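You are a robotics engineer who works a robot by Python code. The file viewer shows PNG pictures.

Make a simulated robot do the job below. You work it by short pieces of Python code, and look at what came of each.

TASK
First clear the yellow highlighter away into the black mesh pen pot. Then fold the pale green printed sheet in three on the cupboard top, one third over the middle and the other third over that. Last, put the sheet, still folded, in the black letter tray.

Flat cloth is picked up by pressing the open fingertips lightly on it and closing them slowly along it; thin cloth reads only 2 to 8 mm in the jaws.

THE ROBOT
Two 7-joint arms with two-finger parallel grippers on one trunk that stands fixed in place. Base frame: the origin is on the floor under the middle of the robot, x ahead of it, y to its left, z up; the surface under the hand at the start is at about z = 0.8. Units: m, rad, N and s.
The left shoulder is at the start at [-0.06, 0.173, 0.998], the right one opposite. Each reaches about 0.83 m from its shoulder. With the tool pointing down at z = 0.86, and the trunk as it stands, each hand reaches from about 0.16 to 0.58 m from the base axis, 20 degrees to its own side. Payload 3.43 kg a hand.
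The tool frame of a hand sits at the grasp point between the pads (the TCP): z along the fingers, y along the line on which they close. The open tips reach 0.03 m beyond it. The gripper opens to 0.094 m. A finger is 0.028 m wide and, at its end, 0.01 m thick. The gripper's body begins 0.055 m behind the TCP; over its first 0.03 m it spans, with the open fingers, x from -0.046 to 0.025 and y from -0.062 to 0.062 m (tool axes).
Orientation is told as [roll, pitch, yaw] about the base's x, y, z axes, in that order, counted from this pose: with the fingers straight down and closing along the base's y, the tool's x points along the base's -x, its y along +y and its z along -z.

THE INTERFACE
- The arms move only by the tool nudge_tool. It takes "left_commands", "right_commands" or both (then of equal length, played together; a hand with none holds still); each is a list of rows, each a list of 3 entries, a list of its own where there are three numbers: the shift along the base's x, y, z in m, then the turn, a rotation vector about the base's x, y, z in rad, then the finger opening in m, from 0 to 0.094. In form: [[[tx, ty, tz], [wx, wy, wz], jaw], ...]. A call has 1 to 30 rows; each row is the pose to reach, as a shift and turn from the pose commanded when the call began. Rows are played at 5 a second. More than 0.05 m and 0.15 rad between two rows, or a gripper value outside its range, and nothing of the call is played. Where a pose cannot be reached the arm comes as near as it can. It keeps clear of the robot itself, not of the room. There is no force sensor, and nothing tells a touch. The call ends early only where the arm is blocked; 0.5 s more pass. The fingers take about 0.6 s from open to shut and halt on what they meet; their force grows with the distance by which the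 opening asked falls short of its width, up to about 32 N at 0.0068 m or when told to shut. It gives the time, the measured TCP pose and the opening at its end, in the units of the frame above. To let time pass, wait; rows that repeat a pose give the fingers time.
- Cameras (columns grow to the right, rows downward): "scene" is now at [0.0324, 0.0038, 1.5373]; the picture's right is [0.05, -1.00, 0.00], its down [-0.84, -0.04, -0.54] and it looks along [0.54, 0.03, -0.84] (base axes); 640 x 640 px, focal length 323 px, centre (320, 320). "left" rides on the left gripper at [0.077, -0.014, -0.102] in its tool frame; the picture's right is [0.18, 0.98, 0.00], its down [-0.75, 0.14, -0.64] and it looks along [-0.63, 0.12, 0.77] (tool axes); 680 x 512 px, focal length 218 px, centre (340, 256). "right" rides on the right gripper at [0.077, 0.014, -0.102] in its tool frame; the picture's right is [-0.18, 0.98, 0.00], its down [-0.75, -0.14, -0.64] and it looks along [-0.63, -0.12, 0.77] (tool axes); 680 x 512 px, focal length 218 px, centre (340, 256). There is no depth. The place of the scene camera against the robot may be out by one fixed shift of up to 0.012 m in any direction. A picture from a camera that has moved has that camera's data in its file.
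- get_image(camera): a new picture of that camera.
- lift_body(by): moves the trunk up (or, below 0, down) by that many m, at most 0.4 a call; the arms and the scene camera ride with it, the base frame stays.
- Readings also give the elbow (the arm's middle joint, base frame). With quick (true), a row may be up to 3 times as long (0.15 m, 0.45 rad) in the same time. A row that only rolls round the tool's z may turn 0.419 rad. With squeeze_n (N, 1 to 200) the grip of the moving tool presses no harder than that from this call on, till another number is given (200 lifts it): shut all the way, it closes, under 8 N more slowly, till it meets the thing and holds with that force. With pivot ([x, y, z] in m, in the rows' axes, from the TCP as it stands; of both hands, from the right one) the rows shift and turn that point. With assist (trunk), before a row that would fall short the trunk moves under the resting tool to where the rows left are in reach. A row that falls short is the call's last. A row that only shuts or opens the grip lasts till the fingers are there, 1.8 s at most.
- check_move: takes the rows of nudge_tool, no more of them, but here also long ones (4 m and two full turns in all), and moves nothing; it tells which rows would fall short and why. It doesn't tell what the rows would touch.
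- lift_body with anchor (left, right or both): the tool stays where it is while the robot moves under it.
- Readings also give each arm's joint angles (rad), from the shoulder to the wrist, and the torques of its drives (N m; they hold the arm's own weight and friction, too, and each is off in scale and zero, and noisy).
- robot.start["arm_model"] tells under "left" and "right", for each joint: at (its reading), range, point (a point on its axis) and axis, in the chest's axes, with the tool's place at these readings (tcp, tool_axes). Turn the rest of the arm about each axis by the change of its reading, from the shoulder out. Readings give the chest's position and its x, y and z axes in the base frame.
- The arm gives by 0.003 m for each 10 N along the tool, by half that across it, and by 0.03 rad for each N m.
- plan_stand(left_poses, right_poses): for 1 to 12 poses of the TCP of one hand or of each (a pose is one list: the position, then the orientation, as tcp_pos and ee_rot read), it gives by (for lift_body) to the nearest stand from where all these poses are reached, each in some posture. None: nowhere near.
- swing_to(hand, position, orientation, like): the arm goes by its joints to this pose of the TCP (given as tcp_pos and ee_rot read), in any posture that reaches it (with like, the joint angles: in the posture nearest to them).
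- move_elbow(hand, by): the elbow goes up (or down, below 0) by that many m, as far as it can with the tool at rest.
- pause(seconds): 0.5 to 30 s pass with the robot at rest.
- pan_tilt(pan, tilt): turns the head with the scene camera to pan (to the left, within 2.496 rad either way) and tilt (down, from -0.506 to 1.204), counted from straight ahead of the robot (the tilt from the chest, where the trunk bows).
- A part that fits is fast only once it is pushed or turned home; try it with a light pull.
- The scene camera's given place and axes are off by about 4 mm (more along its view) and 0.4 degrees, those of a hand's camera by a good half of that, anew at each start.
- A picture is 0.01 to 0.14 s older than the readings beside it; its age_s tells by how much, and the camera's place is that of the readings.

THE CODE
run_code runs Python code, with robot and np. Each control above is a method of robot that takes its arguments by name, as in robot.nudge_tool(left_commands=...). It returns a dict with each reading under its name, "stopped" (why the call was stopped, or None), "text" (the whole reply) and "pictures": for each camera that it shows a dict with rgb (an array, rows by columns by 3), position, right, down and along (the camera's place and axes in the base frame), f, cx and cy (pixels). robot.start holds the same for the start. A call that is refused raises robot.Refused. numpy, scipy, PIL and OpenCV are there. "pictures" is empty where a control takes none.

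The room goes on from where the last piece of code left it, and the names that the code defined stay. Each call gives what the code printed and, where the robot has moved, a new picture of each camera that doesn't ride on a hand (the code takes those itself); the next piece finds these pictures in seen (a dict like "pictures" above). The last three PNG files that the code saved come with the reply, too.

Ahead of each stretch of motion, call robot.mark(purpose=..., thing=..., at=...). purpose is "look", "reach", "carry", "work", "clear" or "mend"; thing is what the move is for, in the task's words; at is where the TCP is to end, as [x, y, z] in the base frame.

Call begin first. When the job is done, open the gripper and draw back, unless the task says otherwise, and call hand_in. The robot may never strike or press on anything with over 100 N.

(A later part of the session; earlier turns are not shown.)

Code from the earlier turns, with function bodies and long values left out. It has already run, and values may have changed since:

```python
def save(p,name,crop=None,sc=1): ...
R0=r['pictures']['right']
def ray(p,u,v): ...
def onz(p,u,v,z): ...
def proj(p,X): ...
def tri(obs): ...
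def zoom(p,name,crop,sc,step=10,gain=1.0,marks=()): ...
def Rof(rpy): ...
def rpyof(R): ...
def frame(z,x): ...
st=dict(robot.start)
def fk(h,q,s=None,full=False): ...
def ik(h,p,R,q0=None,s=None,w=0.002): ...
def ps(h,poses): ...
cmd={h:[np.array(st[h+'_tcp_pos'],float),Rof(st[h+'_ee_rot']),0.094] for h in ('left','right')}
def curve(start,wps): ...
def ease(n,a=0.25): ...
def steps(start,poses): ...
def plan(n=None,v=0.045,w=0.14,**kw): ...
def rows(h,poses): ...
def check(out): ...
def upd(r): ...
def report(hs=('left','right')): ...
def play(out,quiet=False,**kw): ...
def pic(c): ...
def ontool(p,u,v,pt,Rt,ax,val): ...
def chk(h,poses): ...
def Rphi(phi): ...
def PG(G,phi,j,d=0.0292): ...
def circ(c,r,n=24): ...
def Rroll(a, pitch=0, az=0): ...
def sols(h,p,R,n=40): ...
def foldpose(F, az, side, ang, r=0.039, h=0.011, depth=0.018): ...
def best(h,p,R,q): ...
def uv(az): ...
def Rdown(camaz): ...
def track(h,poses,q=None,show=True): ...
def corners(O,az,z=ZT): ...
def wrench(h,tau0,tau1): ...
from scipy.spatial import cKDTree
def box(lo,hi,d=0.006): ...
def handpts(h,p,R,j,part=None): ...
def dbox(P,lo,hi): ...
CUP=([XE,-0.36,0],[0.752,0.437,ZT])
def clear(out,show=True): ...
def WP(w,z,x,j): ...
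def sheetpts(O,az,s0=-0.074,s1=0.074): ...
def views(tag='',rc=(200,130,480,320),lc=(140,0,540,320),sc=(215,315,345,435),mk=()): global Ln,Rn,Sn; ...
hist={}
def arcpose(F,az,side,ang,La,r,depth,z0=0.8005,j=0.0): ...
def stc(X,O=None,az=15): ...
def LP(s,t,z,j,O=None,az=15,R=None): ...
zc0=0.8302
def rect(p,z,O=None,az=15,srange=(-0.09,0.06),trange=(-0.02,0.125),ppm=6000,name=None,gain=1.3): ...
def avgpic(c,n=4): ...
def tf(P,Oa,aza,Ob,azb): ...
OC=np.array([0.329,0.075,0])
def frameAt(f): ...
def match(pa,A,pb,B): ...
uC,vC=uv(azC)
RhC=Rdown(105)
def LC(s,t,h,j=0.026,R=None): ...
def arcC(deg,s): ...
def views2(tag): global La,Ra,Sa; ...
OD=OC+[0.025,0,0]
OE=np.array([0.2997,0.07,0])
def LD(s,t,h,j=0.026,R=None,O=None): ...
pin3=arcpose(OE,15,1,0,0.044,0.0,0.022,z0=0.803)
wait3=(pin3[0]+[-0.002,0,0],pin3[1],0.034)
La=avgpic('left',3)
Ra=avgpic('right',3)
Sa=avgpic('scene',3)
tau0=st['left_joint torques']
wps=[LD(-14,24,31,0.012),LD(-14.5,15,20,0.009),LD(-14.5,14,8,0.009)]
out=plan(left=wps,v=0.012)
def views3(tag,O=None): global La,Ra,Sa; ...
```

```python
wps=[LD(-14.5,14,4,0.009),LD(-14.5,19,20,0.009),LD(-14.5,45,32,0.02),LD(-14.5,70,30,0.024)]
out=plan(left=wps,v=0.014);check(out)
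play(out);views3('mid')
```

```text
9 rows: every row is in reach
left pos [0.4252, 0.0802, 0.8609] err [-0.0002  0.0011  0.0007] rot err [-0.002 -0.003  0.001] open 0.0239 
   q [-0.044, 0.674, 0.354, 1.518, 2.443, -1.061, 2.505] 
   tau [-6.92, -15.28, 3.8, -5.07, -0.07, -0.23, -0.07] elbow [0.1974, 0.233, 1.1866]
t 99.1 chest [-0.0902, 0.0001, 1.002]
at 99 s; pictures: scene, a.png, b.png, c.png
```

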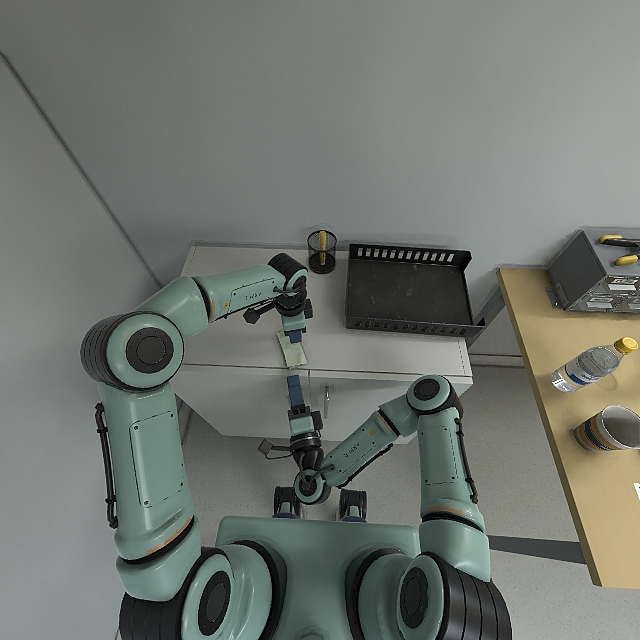

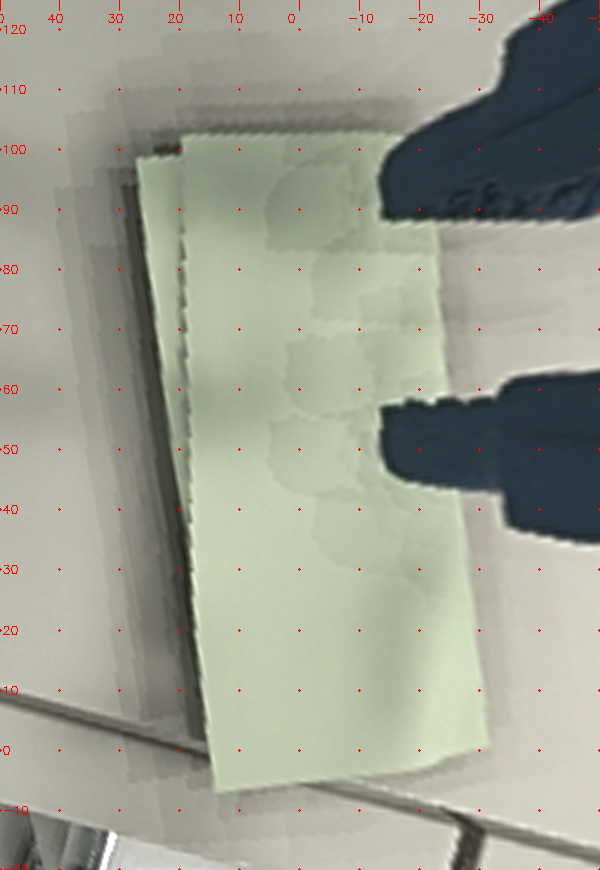

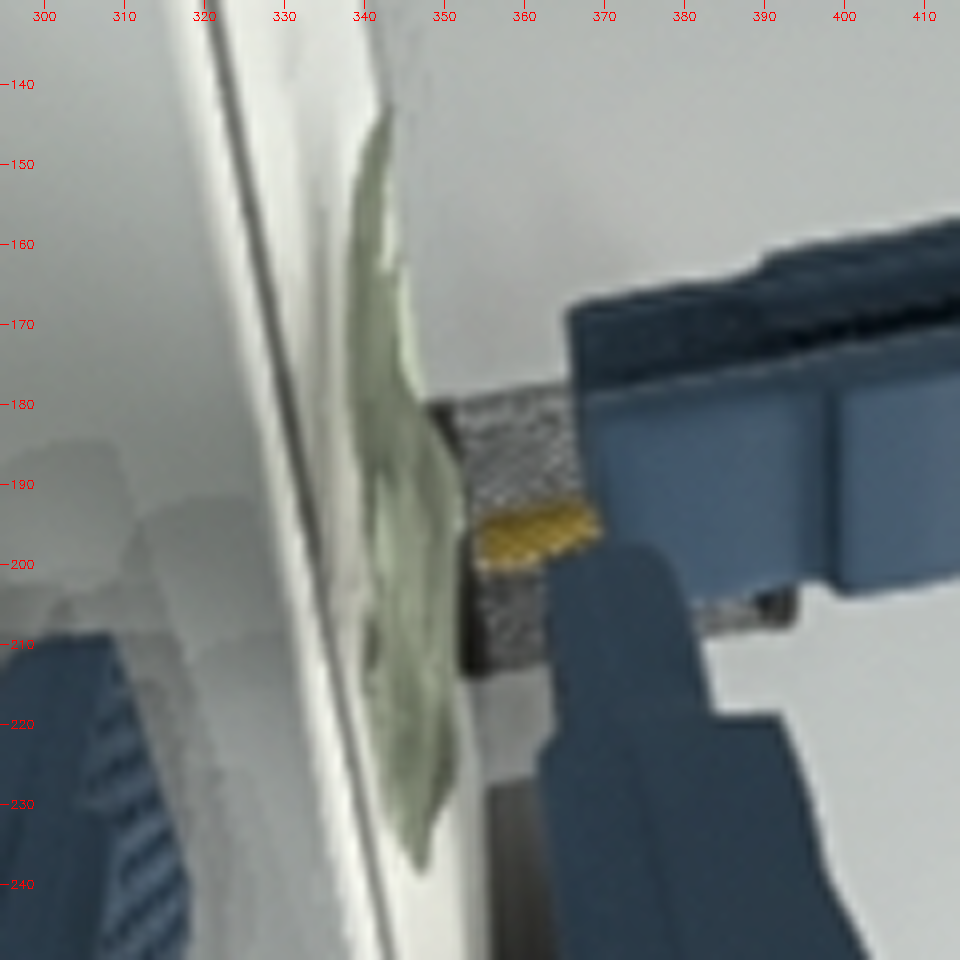

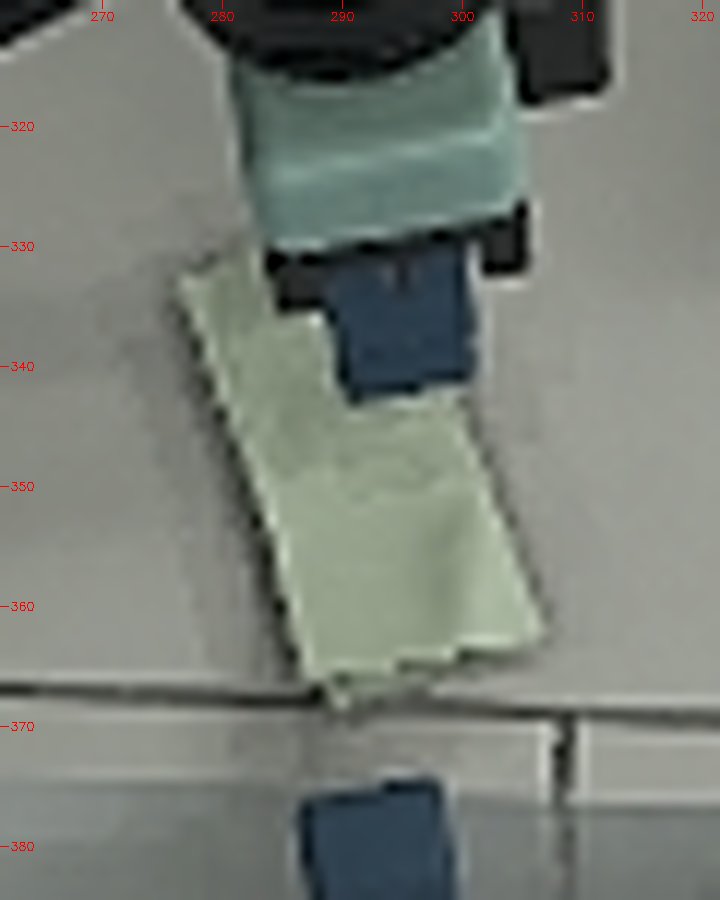

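```python
OP=OD-0.007*uC*0+(-0.007*vC-0.002*uC);azP=20.3
RP=Rdown(90+azP)
def LPk(s,t,h,j=0.022): return LP(s/1000,t/1000,zc0+h/1000,j,OP,azP,RP)
pin3=(pin3[0]*[1,1,0]+[0,0,0.8035],pin3[1],0.0)
wait3=(pin3[0]+[-0.001,0,0.003],pin3[1],0.044)
out=plan(left=[LPk(-11.5,79,20),LPk(-11.5,81,7)],right=[wait3],v=0.01)
out['left']+=[LPk(-11.5,81,h) for h in (3,0.5,-1.5,-2.5)];out['right']+=[wait3]*4
check(out)
robot.mark(purpose='work',thing='pale green printed sheet',at=list(map(float,LPk(-11.5,81,1)[0])))
play(out)
HE=tf(LPk(-11.5,81,-0.8),OP,azP,OE,15)
H1_=tf(LPk(-11.5,81,-0.8),OP,azP,OE+[0.03,0.004,0],16)
out=plan(left=[H1_,HE],v=0.009);check(out);clear(out)
robot.mark(purpose='carry',thing='pale green printed sheet',at=list(map(float,HE[0])))
play({'left':out['left'][:len(out['left'])//2]})
views3('drag3',OE);rest=out['left'][len(out['left'])//2:]
```

```text
8 rows: every row is in reach
left pos [0.4352, 0.0845, 0.8323] err [ 0.0014 -0.0005  0.0046] rot err [0.001 0.001 0.004] open 0.0225 
   q [-0.038, 0.731, 0.316, 1.494, 2.433, -1.012, 2.581] 
   tau [-5.77, -12.97, 3.01, -3.94, -0.08, -0.01, -0.07] elbow [0.208, 0.2293, 1.171]
right pos [0.2909, 0.0682, 0.8062] err [-0.0001  0.0003 -0.0003] rot err [-0.004 -0.003  0.   ] open 0.044 
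   q [0.269, 1.574, 0.634, 2.334, 2.618, 1.963, -2.866] 
   tau [-4.67, -9.4, 5.45, 2.58, -1.03, 0.43, 0.03] elbow [0.2449, -0.2252, 0.9005]
t 100.8 chest [-0.0905, 0.0001, 1.002]
8 rows: every row is in reach
clear mm hands [62, 59, 55, 51, 48, 42, 35, 31] 
 cupboard [-2, -1, -1, -1, -1, -1, -1, -1] tray 0.086 handles 0.085
left pos [0.4086, 0.0856, 0.8299] err [0.0004 0.0004 0.0005] rot err [-0.002  0.001  0.002] open 0.0223 
   q [-0.023, 0.672, 0.328, 1.621, 2.416, -0.96, 2.557] 
   tau [-5.38, -13.59, 3.19, -2.86, 0.02, -0.29, -0.08] elbow [0.1963, 0.2338, 1.184]
t 102.1 chest [-0.0904, 0.0001, 1.002]
at 102 s; pictures: scene, a.png, b.png, c.png
```

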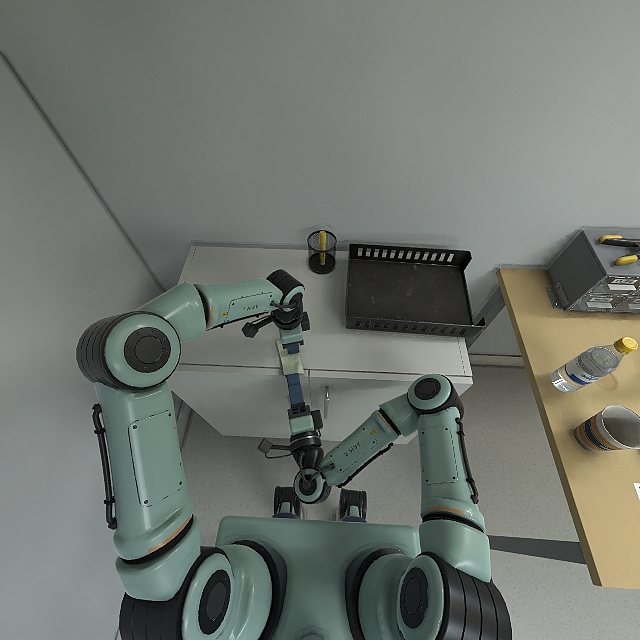

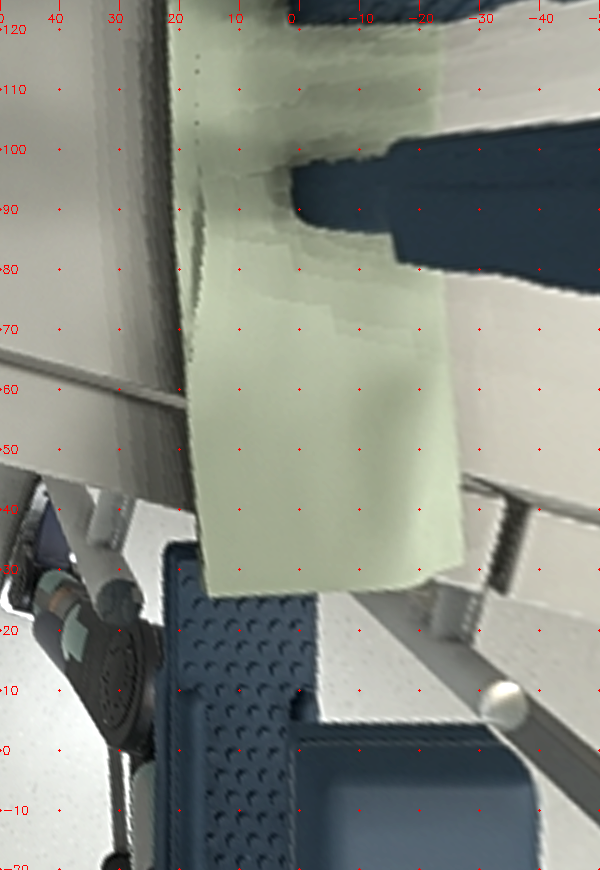

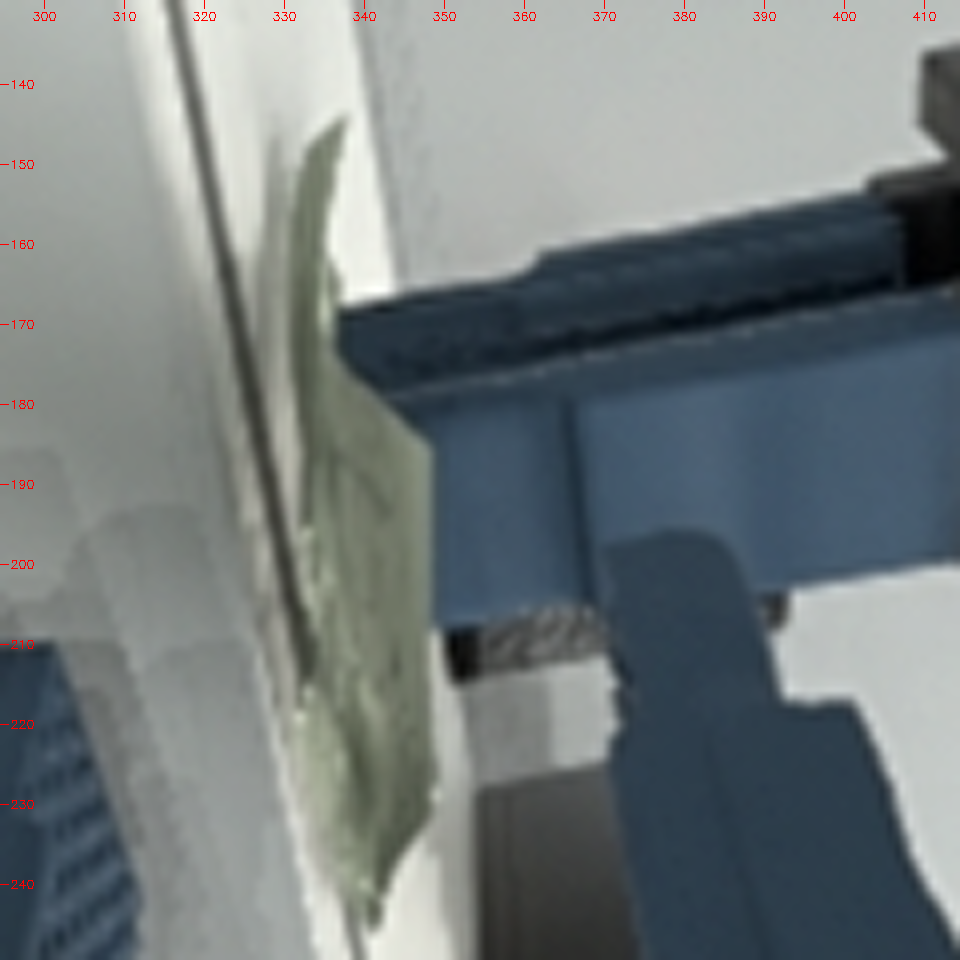

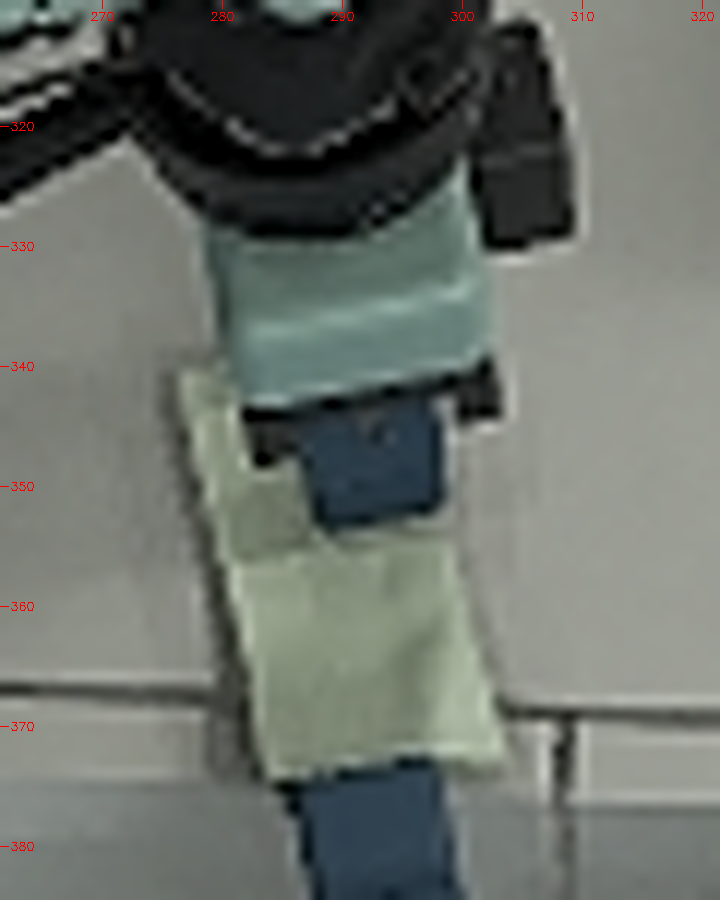

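```python
play({'left':rest})
p,R,_=pin3
robot.mark(purpose='reach',thing='pale green printed sheet',at=list(map(float,p)))
o=[(p+[-0.0005,0,0.002],R,0.03),(p+[0,0,0.0005],R,0.016),(p,R,0.007),(p,R,0.0008)]
play({'right':o},squeeze_n=10)
views3('pinch3',OE)
```

```text
left pos [0.3816, 0.0816, 0.8306] err [0.0007 0.0017 0.0012] rot err [-0.002 -0.005  0.002] open 0.0222 
   q [-0.035, 0.613, 0.325, 1.752, 2.398, -0.901, 2.611] 
   tau [-5.16, -12.9, 3.26, -2.61, 0.12, -0.12, -0.03] elbow [0.1859, 0.2381, 1.2007]
t 103.3 chest [-0.0903, 0.0001, 1.002]
right pos [0.2917, 0.068, 0.8027] err [-0.0003  0.0001 -0.0008] rot err [-0.001 -0.003 -0.   ] open 0.0017 
   q [0.269, 1.576, 0.628, 2.327, 2.616, 1.96, -2.861] 
   tau [-4.57, -10.04, 5.7, 2.96, -0.98, 0.48, 0.03] elbow [0.2437, -0.225, 0.9021]
t 106.4 chest [-0.0903, 0.0001, 1.002]
at 106 s; pictures: scene, a.png, b.png, c.png
```

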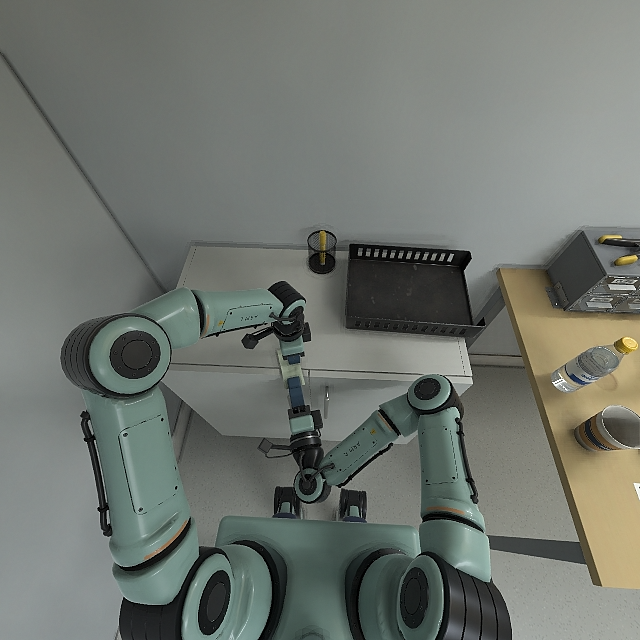

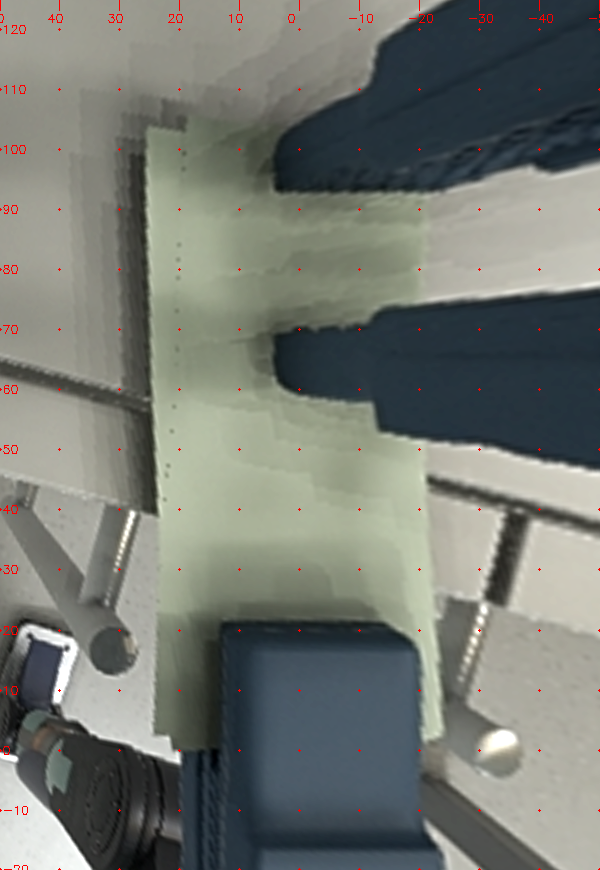

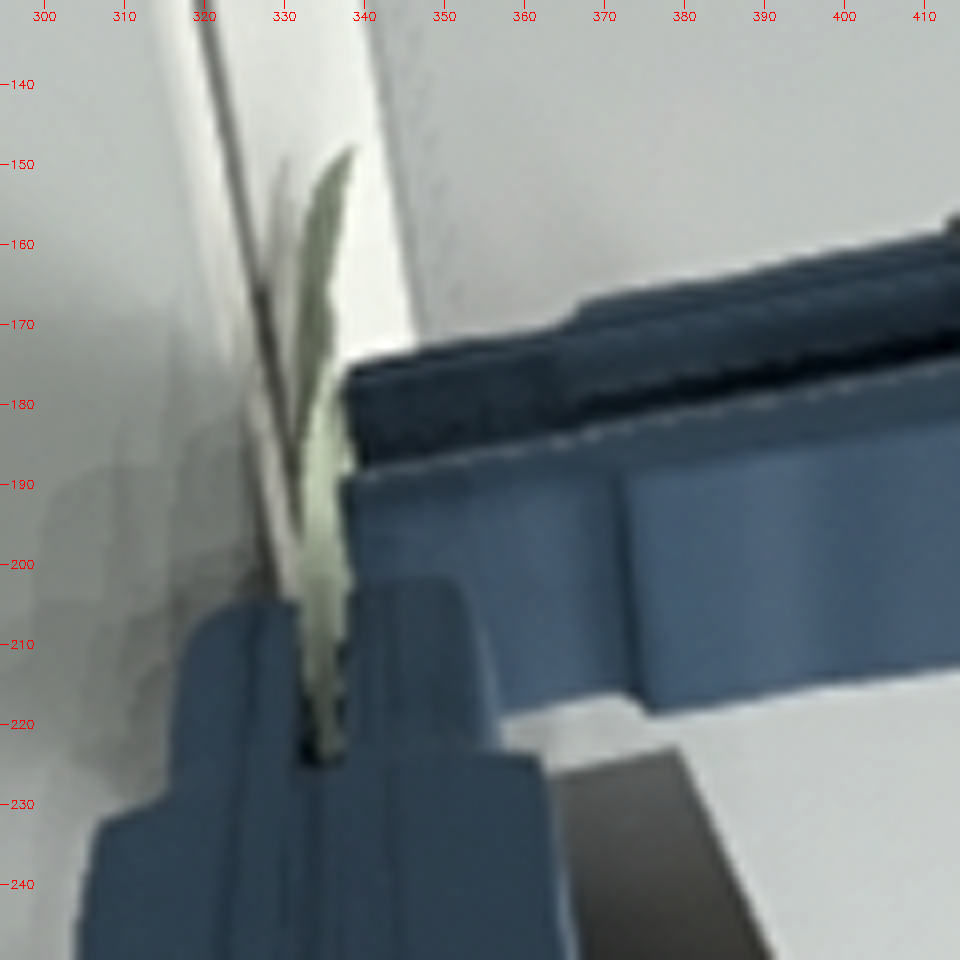

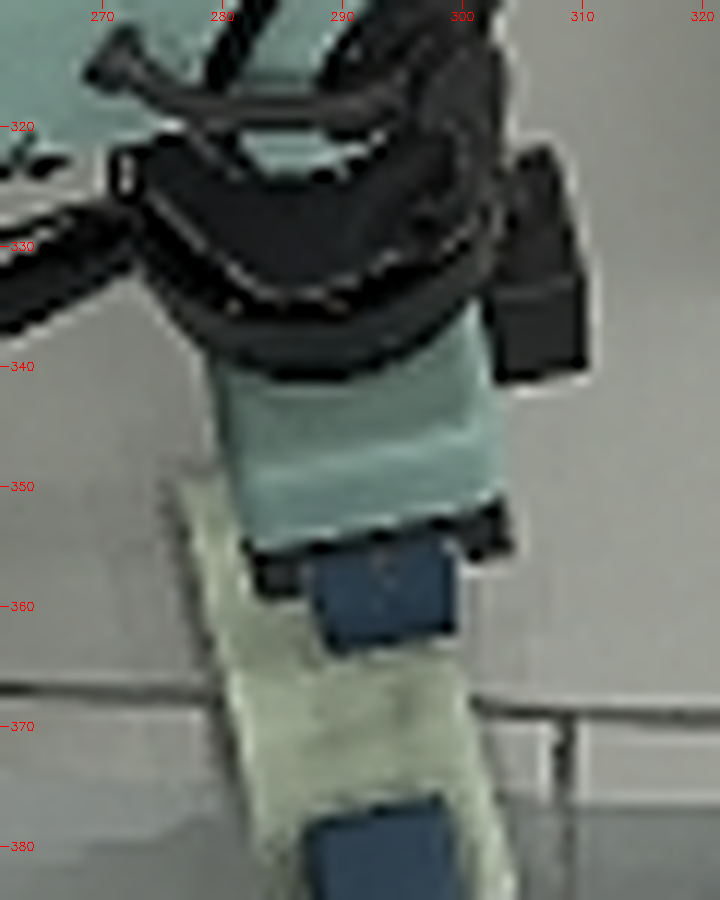

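```python
Sa=avgpic('scene',4)
zoom(Sa,'a.png',(335,232,495,345),7,step=10,gain=1.8)
print('near-left top',onz(Sa,345.7,316.5,0.866),'near-right top',onz(Sa,484.5,325,0.866),'far-left top',onz(Sa,349,243.5,0.866),'far-right top',onz(Sa,470,249.5,0.866))
def traypts():
    c=[np.array([0.465,-0.047,0]),np.array([0.452,-0.382,0]),np.array([0.706,-0.392,0]),np.array([0.719,-0.057,0])];P=[]
    for a,b in ((0,1),(2,3),(3,0)):
        for f in np.linspace(0,1,80):
            for z in np.linspace(0.8,0.868,15): P.append(c[a]+(c[b]-c[a])*f+[0,0,z])
    for a,b in ((1,2),(2,1)):
        for f in np.linspace(0,0.15,10):
            for z in np.linspace(0.8,0.868,15): P.append(c[a]+(c[b]-c[a])*f+[0,0,z])
    return np.array(P)
TT=cKDTree(traypts())
def Rcar(az,b):
    u,v=uv(az);b=np.radians(b);return frame(u*np.cos(b)-np.array([0,0,np.sin(b)]),v)
def TP(tip,az,b,j=0.0):
    R=Rcar(az,b);return (np.array(tip)-0.03*R[:,2],R,j)
pk=np.array([[x,0,z] for x in (-0.026,0,0.026) for z in np.linspace(0.01,0.114,12)])
def rep(poses):
    for P in poses:
        H=handpts('right',*P);K=pk@P[1].T+P[0]
        print(P[0].round(3),'hand-tray',round(TT.query(H)[0].min()*1000),'hand-top',round(dbox(H,*CUP)*1000),'sheet-tray',round(TT.query(K)[0].min()*1000),'sheet-top',round(dbox(K,*CUP)*1000))
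azF,bF=48,38
tipF=np.array([0.598,-0.205,0.804+0.084*np.sin(np.radians(bF))])
p,R,_=cmd['right'];tip0=p+0.03*R[:,2]
wR=[TP(tip0+[0.002,0,0.022],16,0),TP([0.385,0.06,0.885],28,4),TP([0.49,-0.04,0.94],40,16),TP([0.575,-0.175,0.93],47,32),TP(tipF+[0,0,0.02],azF,bF)]
pl,Rl,_=cmd['left']
wL=[(pl+[0,0,0.02],Rl,0.022),(pl+[-0.005,0.04,0.09],Rl,0.03),(np.array([0.36,0.30,1.02]),Rdown(100),0.06)]
outL=plan(left=wL);check(outL)
outR=plan(right=wR,v=0.03);check(outR);rep(outR['right']);track('right',outR['right']);
```

```text
near-left top [ 0.46134323 -0.04713909  0.866     ] near-right top [ 0.45341756 -0.38503616  0.866     ] far-left top [ 0.71429058 -0.05489825  0.866     ] far-right top [ 0.7075336  -0.40011084  0.866     ]
9 rows: every row is in reach
23 rows: right hand would fall short: row 7, 8, 9 (row 7: joint 5, 7 at its end (1 is at the shoulder); short by 0.01 m and 0.017 rad; another posture of the arm reaches the last pose; with assist the robot looks for a place from which the rows are in reach)
[0.292 0.068 0.81 ] hand-tray 178 hand-top 3 sheet-tray 132 sheet-top 10
[0.293 0.068 0.821] hand-tray 177 hand-top 11 sheet-tray 132 sheet-top 21
[0.297 0.067 0.834] hand-tray 174 hand-top 24 sheet-tray 133 sheet-top 33
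[0.309 0.064 0.85 ] hand-tray 164 hand-top 33 sheet-tray 132 sheet-top 47
[0.329 0.057 0.867] hand-tray 146 hand-top 34 sheet-tray 124 sheet-top 62
[0.352 0.049 0.882] hand-tray 126 hand-top 23 sheet-tray 111 sheet-top 75
[0.371 0.039 0.896] hand-tray 109 hand-top 37 sheet-tray 98 sheet-top 85
[0.389 0.026 0.91 ] hand-tray 92 hand-top 53 sheet-tray 85 sheet-top 95
[0.408 0.009 0.923] hand-tray 74 hand-top 69 sheet-tray 73 sheet-top 105
[ 0.426 -0.01   0.934] hand-tray 62 hand-top 82 sheet-tray 69 sheet-top 112
[ 0.444 -0.03   0.943] hand-tray 52 hand-top 93 sheet-tray 69 sheet-top 117
[ 0.461 -0.05   0.948] hand-tray 42 hand-top 100 sheet-tray 65 sheet-top 118
[ 0.477 -0.07   0.948] hand-tray 37 hand-top 104 sheet-tray 56 sheet-top 114
[ 0.493 -0.093  0.948] hand-tray 39 hand-top 107 sheet-tray 43 sheet-top 109
[ 0.509 -0.117  0.948] hand-tray 42 hand-top 110 sheet-tray 36 sheet-top 104
[ 0.524 -0.142  0.948] hand-tray 45 hand-top 113 sheet-tray 31 sheet-top 99
[ 0.538 -0.165  0.947] hand-tray 49 hand-top 116 sheet-tray 35 sheet-top 93
[ 0.551 -0.185  0.946] hand-tray 55 hand-top 119 sheet-tray 48 sheet-top 88
[ 0.562 -0.2    0.943] hand-tray 60 hand-top 118 sheet-tray 61 sheet-top 81
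[ 0.57  -0.209  0.929] hand-tray 56 hand-top 103 sheet-tray 62 sheet-top 64
[ 0.576 -0.216  0.913] hand-tray 51 hand-top 87 sheet-tray 58 sheet-top 45
[ 0.58  -0.22   0.901] hand-tray 46 hand-top 75 sheet-tray 55 sheet-top 32
[ 0.582 -0.223  0.894] hand-tray 44 hand-top 68 sheet-tray 53 sheet-top 24
[ 0.27  1.56  0.64  2.34  2.63  1.95 -2.87] 0.0 [ 0.25 -0.23  0.91]
[ 0.27  1.54  0.67  2.37  2.65  1.95 -2.88] 0.0 [ 0.25 -0.23  0.91]
[ 0.29  1.49  0.7   2.41  2.68  1.9  -2.88] 0.0 [ 0.25 -0.24  0.93]
[ 0.33  1.41  0.75  2.44  2.74  1.8  -2.86] 0.0 [ 0.25 -0.26  0.95]
[ 0.39  1.3   0.81  2.45  2.81  1.64 -2.83] 0.0 [ 0.24 -0.29  0.98]
[ 0.57  1.33  0.99  2.43  2.83  1.38 -2.97] 0.0001 [ 0.22 -0.33  0.96]
[ 0.53  1.1   0.9   2.4   2.83  1.26 -2.73] 0.0032 [ 0.22 -0.34  1.03]
[-0.07  0.65  0.19  2.37  2.83  1.23 -2.02] 0.0026 [ 0.19 -0.23  1.19]
[-0.05  0.56  0.19  2.33  2.82  1.07 -1.97] 0.0 [ 0.17 -0.24  1.21]
[-0.    0.49  0.18  2.27  2.7   0.92 -1.87] 0.0 [ 0.16 -0.26  1.22]
[ 0.06  0.45  0.19  2.2   2.55  0.78 -1.75] 0.0 [ 0.15 -0.27  1.23]
[ 0.12  0.43  0.2   2.11  2.36  0.68 -1.59] 0.0 [ 0.14 -0.28  1.23]
[ 0.18  0.43  0.22  2.02  2.16  0.59 -1.42] 0.0 [ 0.14 -0.29  1.22]
[ 0.22  0.44  0.22  1.92  1.92  0.54 -1.2 ] 0.0 [ 0.14 -0.3   1.22]
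[ 0.22  0.45  0.17  1.82  1.66  0.53 -0.94] 0.0 [ 0.14 -0.3   1.22]
[ 0.19  0.48  0.09  1.7   1.42  0.57 -0.7 ] 0.0 [ 0.15 -0.3   1.21]
[ 0.16  0.51  0.    1.57  1.24  0.64 -0.5 ] 0.0 [ 0.16 -0.29  1.21]
[ 0.13  0.55 -0.07  1.44  1.1   0.72 -0.36] 0.0 [ 0.17 -0.29  1.2 ]
[ 0.12  0.6  -0.13  1.33  1.01  0.78 -0.25] 0.0 [ 0.18 -0.29  1.19]
[ 0.12  0.65 -0.15  1.25  0.97  0.81 -0.22] 0.0 [ 0.19 -0.28  1.17]
[ 0.13  0.7  -0.17  1.2   0.95  0.83 -0.2 ] 0.0 [ 0.2  -0.28  1.16]
[ 0.13  0.74 -0.18  1.16  0.94  0.84 -0.19] 0.0 [ 0.2  -0.28  1.15]
[ 0.13  0.76 -0.19  1.13  0.93  0.85 -0.18] 0.0 [ 0.21 -0.28  1.14]
at 106 s; pictures: scene, a.png
```

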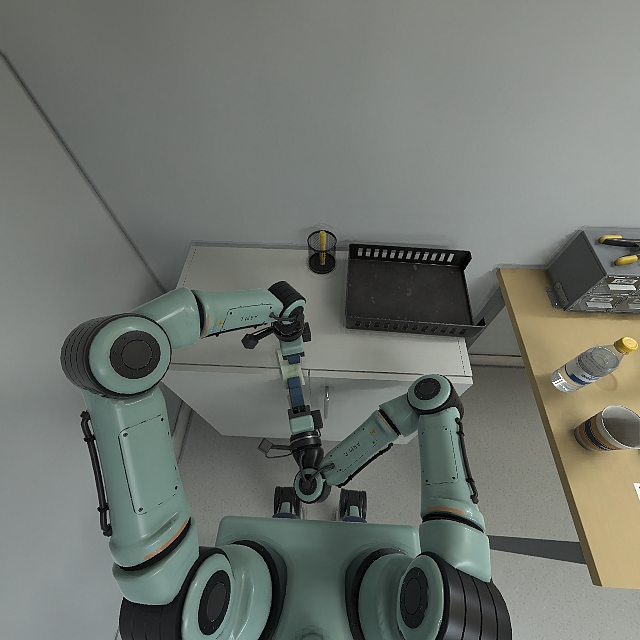

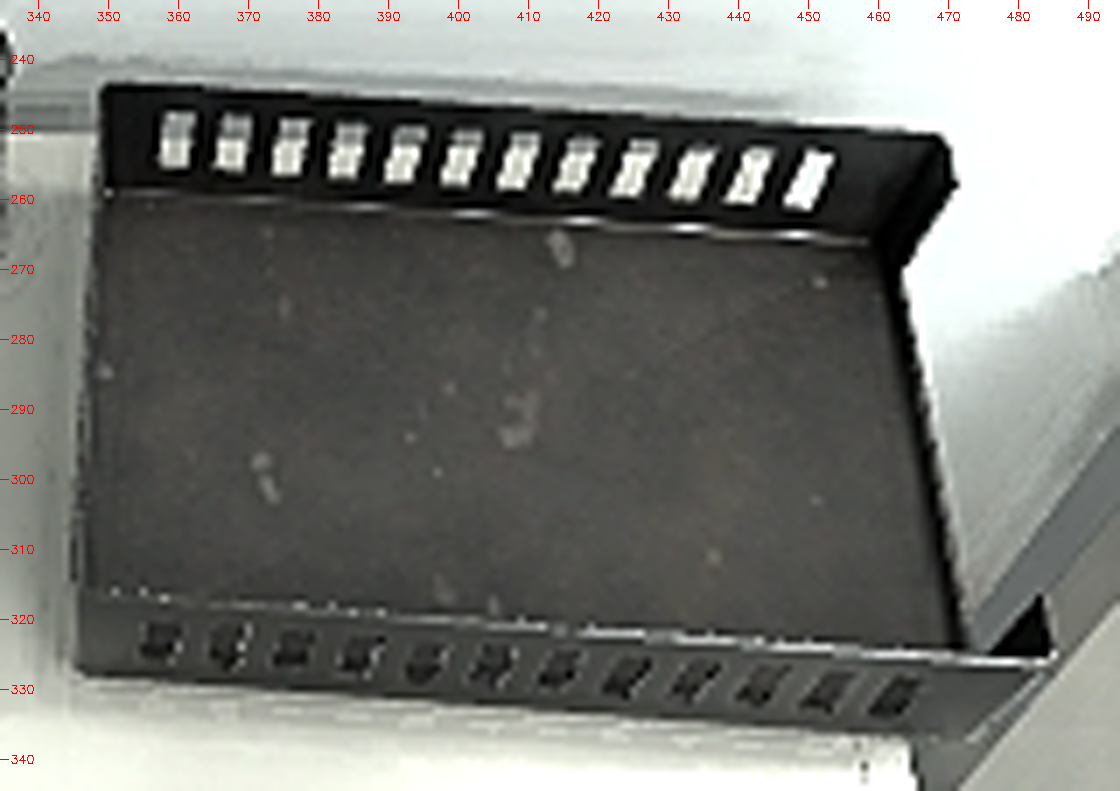

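```python
for a,b in (((414.7,267),(322.5,275)),((372,297.5),(362.7,235)),((436.5,311),(291,233.3)),((404.7,318),(332,219.5))):
    print(tri([(Sa,*a),(R0,*b)]))
def lay(f,j):
    # tip sinks and backs off while the sheet's far end rests on the floor
    h=0.084*np.sin(np.radians(bF))*(1-f)+0.024*f
    u=uv(azF)[0];back=np.sqrt(0.084**2-h**2)-0.084*np.cos(np.radians(bF))
    return TP(np.array([tipF[0],tipF[1],0.804+h])-back*u,azF,bF,j)
for b1,a1,b2,a2 in ((12,22,25,32),(16,20,28,30),(18,26,30,38)):
    wR=[TP(tip0+[0.002,0,0.022],16,2),TP([0.385,0.06,0.885],a1,b1),TP([0.49,-0.04,0.95],a2,b2),TP([0.578,-0.18,0.935],45,36),TP(tipF+[0,0,0.02],azF,bF)]
    outR=plan(right=wR,v=0.03);print(b1,a1,b2,a2);check({'right':outR['right']+[lay(0,0),lay(1,0.02)]})
    q=np.array(st['right_joint angles']);Q=[]
    for P in outR['right']: q,e,er=ik('right',P[0],P[1],q);Q.append(q)
    Q=np.array(Q);print(' j5 max',Q[:,4].max().round(2),'j7 min',Q[:,6].min().round(2),'j4 max',Q[:,3].max().round(2),'max step',np.abs(np.diff(Q,axis=0)).max().round(2))
```

```text
(array([ 0.71247085, -0.26446698,  0.77663709]), [array([-0.4,  0.5]), array([-0.3,  0.6])])
(array([ 0.57165611, -0.12526038,  0.79960748]), [array([0.1, 0.3]), array([0.1, 0.4])])
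(array([ 0.51557185, -0.28853984,  0.82790865]), [array([-0.3,  0. ]), array([-0.4,  0.1])])
(array([ 0.44765065, -0.17944257,  0.90234095]), [array([-1.6, -2.7]), array([-2.7, -3.1])])
12 22 25 32
26 rows: right hand would fall short: row 5, 6, 7, 8, 9, 10, 11, 12, 13, 14, 15, 16, 17, 18, 19, 20, 21, 22, 23, 24, 25 (row 5: joint 5, 7 at its end (1 is at the shoulder); short by 0.008 m and 0.017 rad; another posture of the arm reaches the last pose; with assist the robot looks for a place from which the rows are in reach)
 j5 max 2.83 j7 min -2.97 j4 max 2.45 max step 3.02
16 20 28 30
26 rows: right hand would fall short: row 5, 6, 7, 8, 9, 10, 11, 12, 13, 14, 15, 16, 17, 18, 19, 20, 21, 22, 23, 24, 25, 26 (row 5: joint 5, 7 at its end (1 is at the shoulder); short by 0.018 m and 0.052 rad; another posture of the arm reaches the last pose; with assist the robot looks for a place from which the rows are in reach)
 j5 max 2.83 j7 min -2.97 j4 max 2.45 max step 2.38
18 26 30 38
27 rows: right hand would fall short: row 5, 6, 7, 8, 9, 10, 11, 12, 13, 14, 15, 16, 17, 18, 19, 20, 21, 22, 23, 24, 25, 26 (row 5: joint 5, 7 at its end (1 is at the shoulder); short by 0.009 m and 0.035 rad; another posture of the arm reaches the last pose; with assist the robot looks for a place from which the rows are in reach)
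 j5 max 2.83 j7 min -2.97 j4 max 2.47 max step 2.78
at 106 s; pictures: scene
```

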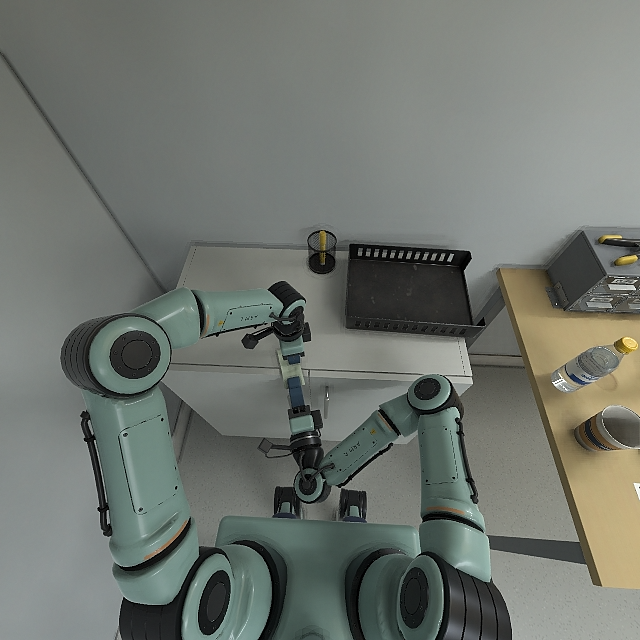

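```python
cands=[]
for b1,a1,b2,a2 in ((-4,28,2,42),(-8,28,-3,42),(-4,35,5,48),(0,35,8,50)):
    wR=[TP(tip0+[0.002,0,0.022],16,0),TP([0.385,0.065,0.895],a1,b1),TP([0.49,-0.03,0.96],a2,b2),TP([0.578,-0.175,0.94],48,28),TP(tipF+[0,0,0.02],azF,bF)]
    outR=plan(right=wR,v=0.032);print(b1,a1,b2,a2);check({'right':outR['right']+[lay(0,0),lay(1,0.02)]});cands.append(outR)
    q=np.array(st['right_joint angles']);Q=[]
    for P in outR['right']: q,e,er=ik('right',P[0],P[1],q);Q.append(q)
    Q=np.array(Q);print(' j5 max',Q[:,4].max().round(2),'j7 min',Q[:,6].min().round(2),'j4 max',Q[:,3].max().round(2),'|j6| min',np.abs(Q[:,5]).min().round(2),'max step',np.abs(np.diff(Q,axis=0)).max().round(2))
```

```text
-4 28 2 42
25 rows: every row is in reach
 j5 max 2.72 j7 min -2.88 j4 max 2.42 |j6| min 0.08 max step 0.23
-8 28 -3 42
25 rows: every row is in reach
 j5 max 2.65 j7 min -2.88 j4 max 2.41 |j6| min 0.36 max step 0.46
-4 35 5 48
25 rows: every row is in reach
 j5 max 2.67 j7 min -2.88 j4 max 2.43 |j6| min 0.03 max step 0.24
0 35 8 50
25 rows: every row is in reach
 j5 max 2.72 j7 min -2.88 j4 max 2.45 |j6| min 0.04 max step 0.23
at 106 s; pictures: scene
```

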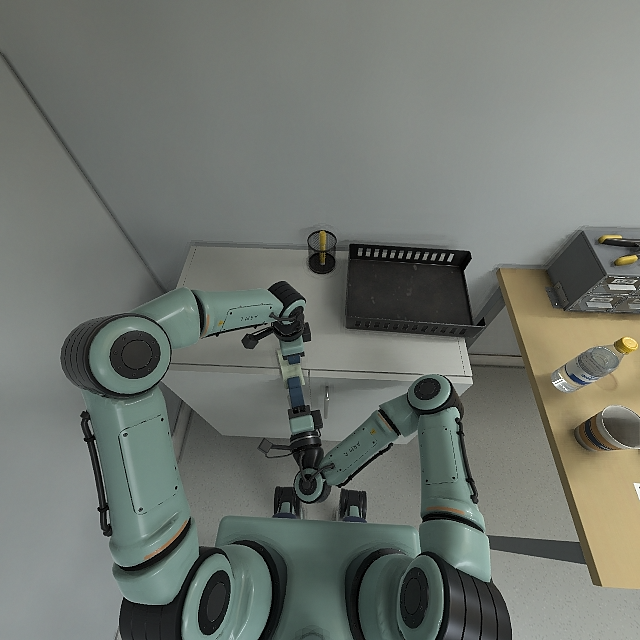

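```python
outR=cands[0];rep(outR['right']+[lay(0,0),lay(0.5,0.02),lay(1,0.02)]);track('right',outR['right']);
robot.mark(purpose='clear',thing='pale green printed sheet',at=list(map(float,outL['left'][-1][0])))
outL['left']=[(p,R,j if i<len(outL['left'])-3 else j) for i,(p,R,j) in enumerate(plan(left=wL[:2]+[(wL[2][0],wL[2][1],0.094)])['left'])]
play({'left':outL['left'],'right':[(cmd['right'][0],cmd['right'][1],0.0)]*len(outL['left'])})
Ra=pic('right');zoom(Ra,'a.png',(295,120,415,250),7,step=10,gain=1.3)
Sa=avgpic('scene',3);zoom(Sa,'b.png',(262,330,322,400),12,step=10,gain=1.1)
```

```text
[0.292 0.068 0.81 ] hand-tray 178 hand-top 3 sheet-tray 132 sheet-top 10
[0.294 0.068 0.822] hand-tray 177 hand-top 12 sheet-tray 132 sheet-top 22
[0.297 0.067 0.836] hand-tray 174 hand-top 26 sheet-tray 133 sheet-top 36
[0.309 0.064 0.852] hand-tray 164 hand-top 35 sheet-tray 132 sheet-top 53
[0.33  0.06  0.871] hand-tray 147 hand-top 28 sheet-tray 126 sheet-top 71
[0.353 0.053 0.888] hand-tray 129 hand-top 21 sheet-tray 117 sheet-top 89
[0.372 0.045 0.904] hand-tray 115 hand-top 35 sheet-tray 107 sheet-top 104
[0.391 0.031 0.92 ] hand-tray 95 hand-top 52 sheet-tray 95 sheet-top 120
[0.41  0.014 0.935] hand-tray 73 hand-top 68 sheet-tray 87 sheet-top 135
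[ 0.429 -0.005  0.947] hand-tray 53 hand-top 83 sheet-tray 85 sheet-top 147
[ 0.447 -0.026  0.957] hand-tray 40 hand-top 93 sheet-tray 89 sheet-top 155
[ 0.464 -0.046  0.961] hand-tray 32 hand-top 99 sheet-tray 92 sheet-top 157
[ 0.481 -0.067  0.961] hand-tray 35 hand-top 102 sheet-tray 87 sheet-top 150
[ 0.498 -0.092  0.961] hand-tray 39 hand-top 106 sheet-tray 76 sheet-top 142
[ 0.514 -0.118  0.96 ] hand-tray 43 hand-top 110 sheet-tray 65 sheet-top 133
[ 0.529 -0.145  0.959] hand-tray 47 hand-top 115 sheet-tray 56 sheet-top 123
[ 0.543 -0.169  0.957] hand-tray 53 hand-top 118 sheet-tray 51 sheet-top 114
[ 0.556 -0.188  0.955] hand-tray 60 hand-top 122 sheet-tray 56 sheet-top 105
[ 0.566 -0.202  0.949] hand-tray 65 hand-top 121 sheet-tray 63 sheet-top 92
[ 0.573 -0.211  0.932] hand-tray 59 hand-top 107 sheet-tray 59 sheet-top 70
[ 0.577 -0.217  0.915] hand-tray 53 hand-top 89 sheet-tray 56 sheet-top 49
[ 0.581 -0.221  0.902] hand-tray 47 hand-top 75 sheet-tray 54 sheet-top 33
[ 0.582 -0.223  0.894] hand-tray 44 hand-top 68 sheet-tray 53 sheet-top 24
[ 0.582 -0.223  0.874] hand-tray 32 hand-top 48 sheet-tray 53 sheet-top 4
[ 0.576 -0.229  0.86 ] hand-tray 19 hand-top 26 sheet-tray 59 sheet-top -10
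[ 0.573 -0.233  0.846] hand-tray 8 hand-top 12 sheet-tray 66 sheet-top -24
[ 0.27  1.56  0.65  2.34  2.63  1.95 -2.87] 0.0 [ 0.25 -0.23  0.91]
[ 0.28  1.53  0.67  2.37  2.65  1.94 -2.88] 0.0 [ 0.25 -0.23  0.91]
[ 0.29  1.49  0.69  2.4   2.67  1.9  -2.87] 0.0 [ 0.25 -0.24  0.93]
[ 0.32  1.41  0.72  2.42  2.68  1.81 -2.85] 0.0 [ 0.25 -0.26  0.95]
[ 0.37  1.31  0.76  2.42  2.7   1.67 -2.8 ] 0.0 [ 0.25 -0.28  0.98]
[ 0.42  1.21  0.79  2.39  2.69  1.51 -2.73] 0.0 [ 0.24 -0.3   1.  ]
[ 0.47  1.11  0.83  2.37  2.71  1.36 -2.66] 0.0 [ 0.23 -0.32  1.03]
[ 0.53  1.01  0.88  2.35  2.72  1.2  -2.59] 0.0 [ 0.21 -0.34  1.06]
[ 0.6   0.93  0.92  2.31  2.71  1.04 -2.5 ] 0.0 [ 0.19 -0.36  1.08]
[ 0.68  0.86  0.97  2.25  2.65  0.87 -2.4 ] 0.0 [ 0.18 -0.37  1.1 ]
[ 0.76  0.84  1.03  2.18  2.56  0.71 -2.3 ] 0.0 [ 0.16 -0.39  1.1 ]
[ 0.84  0.87  1.1   2.09  2.43  0.54 -2.19] 0.0 [ 0.15 -0.4   1.09]
[ 0.9   0.88  1.17  2.01  2.35  0.36 -2.12] 0.0 [ 0.14 -0.41  1.09]
[ 0.96  0.94  1.27  1.91  2.3   0.15 -2.1 ] 0.0 [ 0.13 -0.42  1.07]
[ 0.99  1.01  1.37  1.8   2.29 -0.08 -2.15] 0.0 [ 0.13 -0.43  1.05]
[ 0.99  1.05  1.44  1.68  2.32 -0.28 -2.22] 0.0 [ 0.13 -0.43  1.04]
[ 0.97  1.07  1.46  1.55  2.34 -0.45 -2.28] 0.0 [ 0.14 -0.43  1.04]
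[ 0.92  1.07  1.46  1.42  2.36 -0.6  -2.32] 0.0 [ 0.15 -0.42  1.04]
[ 0.88  1.06  1.44  1.31  2.37 -0.7  -2.34] 0.0 [ 0.16 -0.41  1.04]
[ 0.84  1.07  1.41  1.24  2.35 -0.75 -2.36] 0.0 [ 0.16 -0.4   1.04]
[ 0.81  1.09  1.38  1.19  2.34 -0.78 -2.38] 0.0 [ 0.17 -0.4   1.03]
[ 0.79  1.11  1.35  1.15  2.33 -0.8  -2.39] 0.0 [ 0.18 -0.39  1.03]
[ 0.78  1.11  1.34  1.13  2.32 -0.81 -2.4 ] 0.0 [ 0.18 -0.39  1.03]
left pos [0.3598, 0.3023, 1.0198] err [-0.0002  0.0023 -0.0002] rot err [-0.005 -0.004  0.001] open 0.0938 
   q [0.337, 0.152, 0.319, 1.541, 2.742, -1.306, 1.773] 
   tau [-3.95, -12.18, 2.55, -6.03, -0.14, -0.2, -0.05] elbow [0.0632, 0.2976, 1.2693]
right pos [0.2917, 0.068, 0.8027] err [-0.0003  0.0001 -0.0008] rot err [-0.001 -0.003 -0.   ] open 0.0019 
   q [0.269, 1.576, 0.628, 2.328, 2.616, 1.96, -2.861] 
   tau [-4.65, -9.45, 5.53, 2.64, -1.02, 0.46, 0.03] elbow [0.2437, -0.225, 0.9021]
t 108.7 chest [-0.0902, 0.0001, 1.002]
at 109 s; pictures: scene, a.png, b.png
```

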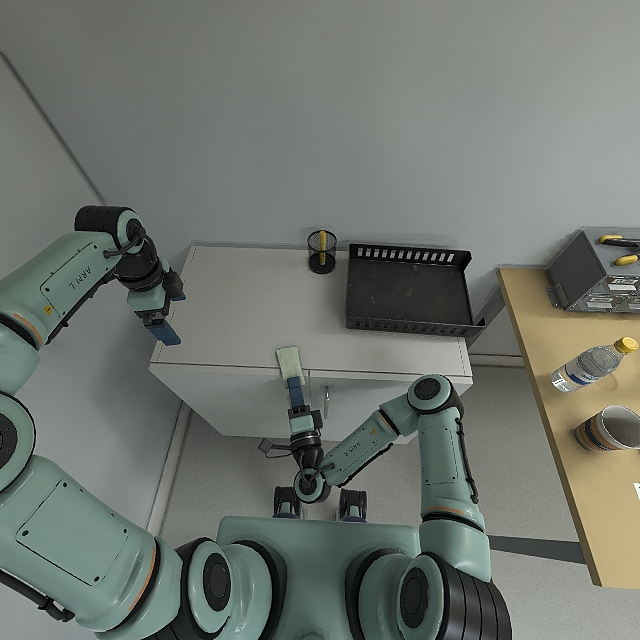

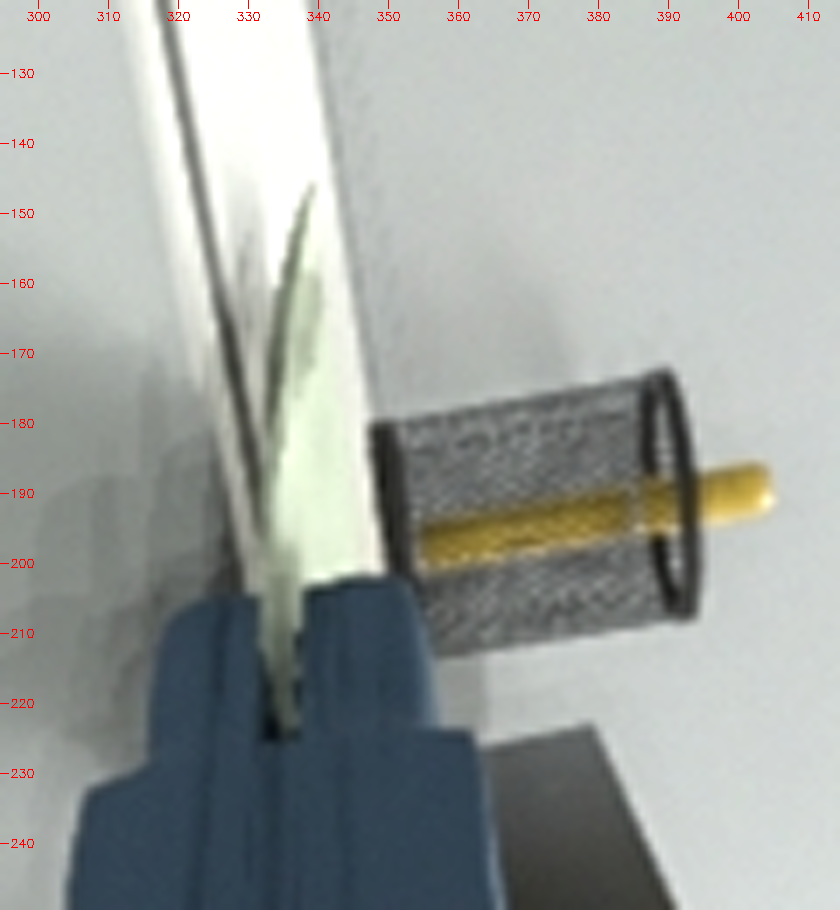

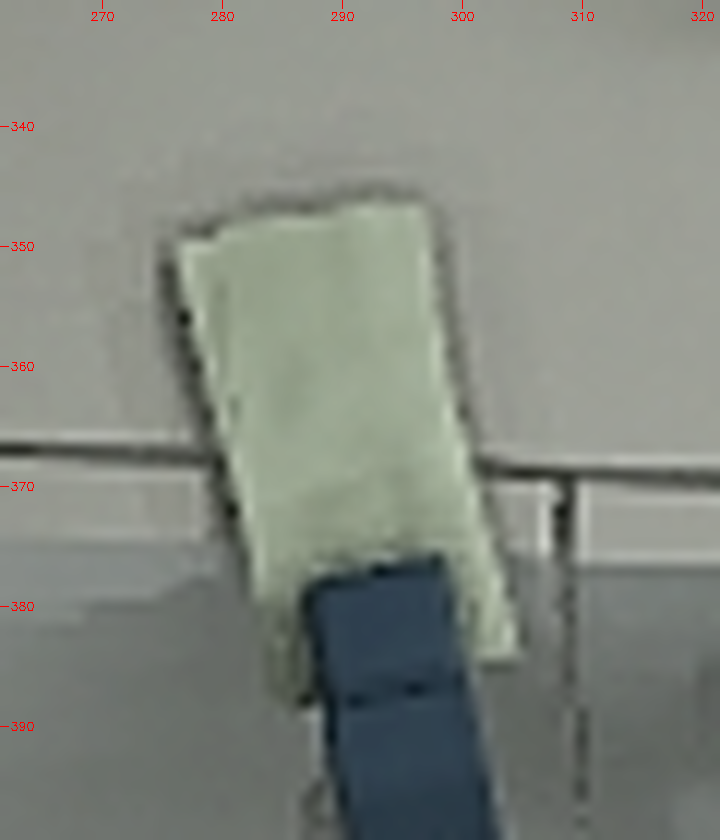

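```python
tipF=np.array([0.605,-0.205,0.804+0.084*np.sin(np.radians(bF))])
wR=[TP(tip0+[0.002,0,0.022],16,0),TP([0.385,0.065,0.897],28,-4),TP([0.49,-0.03,0.962],42,2),TP([0.582,-0.175,0.94],48,28),TP(tipF+[0,0,0.02],azF,bF)]
outR=plan(right=wR,v=0.032);check({'right':outR['right']+[lay(0,0),lay(1,0.02)]})
robot.mark(purpose='carry',thing='pale green printed sheet',at=list(map(float,lay(0,0)[0])))
play(outR)
Ra=avgpic('right',3);Sa=avgpic('scene',3)
pR=np.array(st['right_tcp_pos']);RR=Rof(st['right_ee_rot'])
zoom(Ra,'a.png',(140,40,480,330),4,step=20,gain=1.5,marks=[pR+RR@np.array([x,0,0.114]) for x in (-0.025,0.025)]);zoom(Sa,'b.png',(335,225,495,345),7,step=10,gain=1.5)
```

```text
25 rows: every row is in reach
right pos [0.5887, -0.2223, 0.8948] err [-0.0005  0.0003  0.0006] rot err [-0.001 -0.005  0.001] open 0.0019 
   q [0.77, 1.169, 1.417, 1.093, 2.224, -0.855, -2.377] 
   tau [-4.95, -17.36, 6.96, 0.12, 0.56, 0.8, 0.08] elbow [0.1834, -0.3858, 1.0132]
t 113.9 chest [-0.0904, 0.0002, 1.0041]
at 114 s; pictures: scene, a.png, b.png
```

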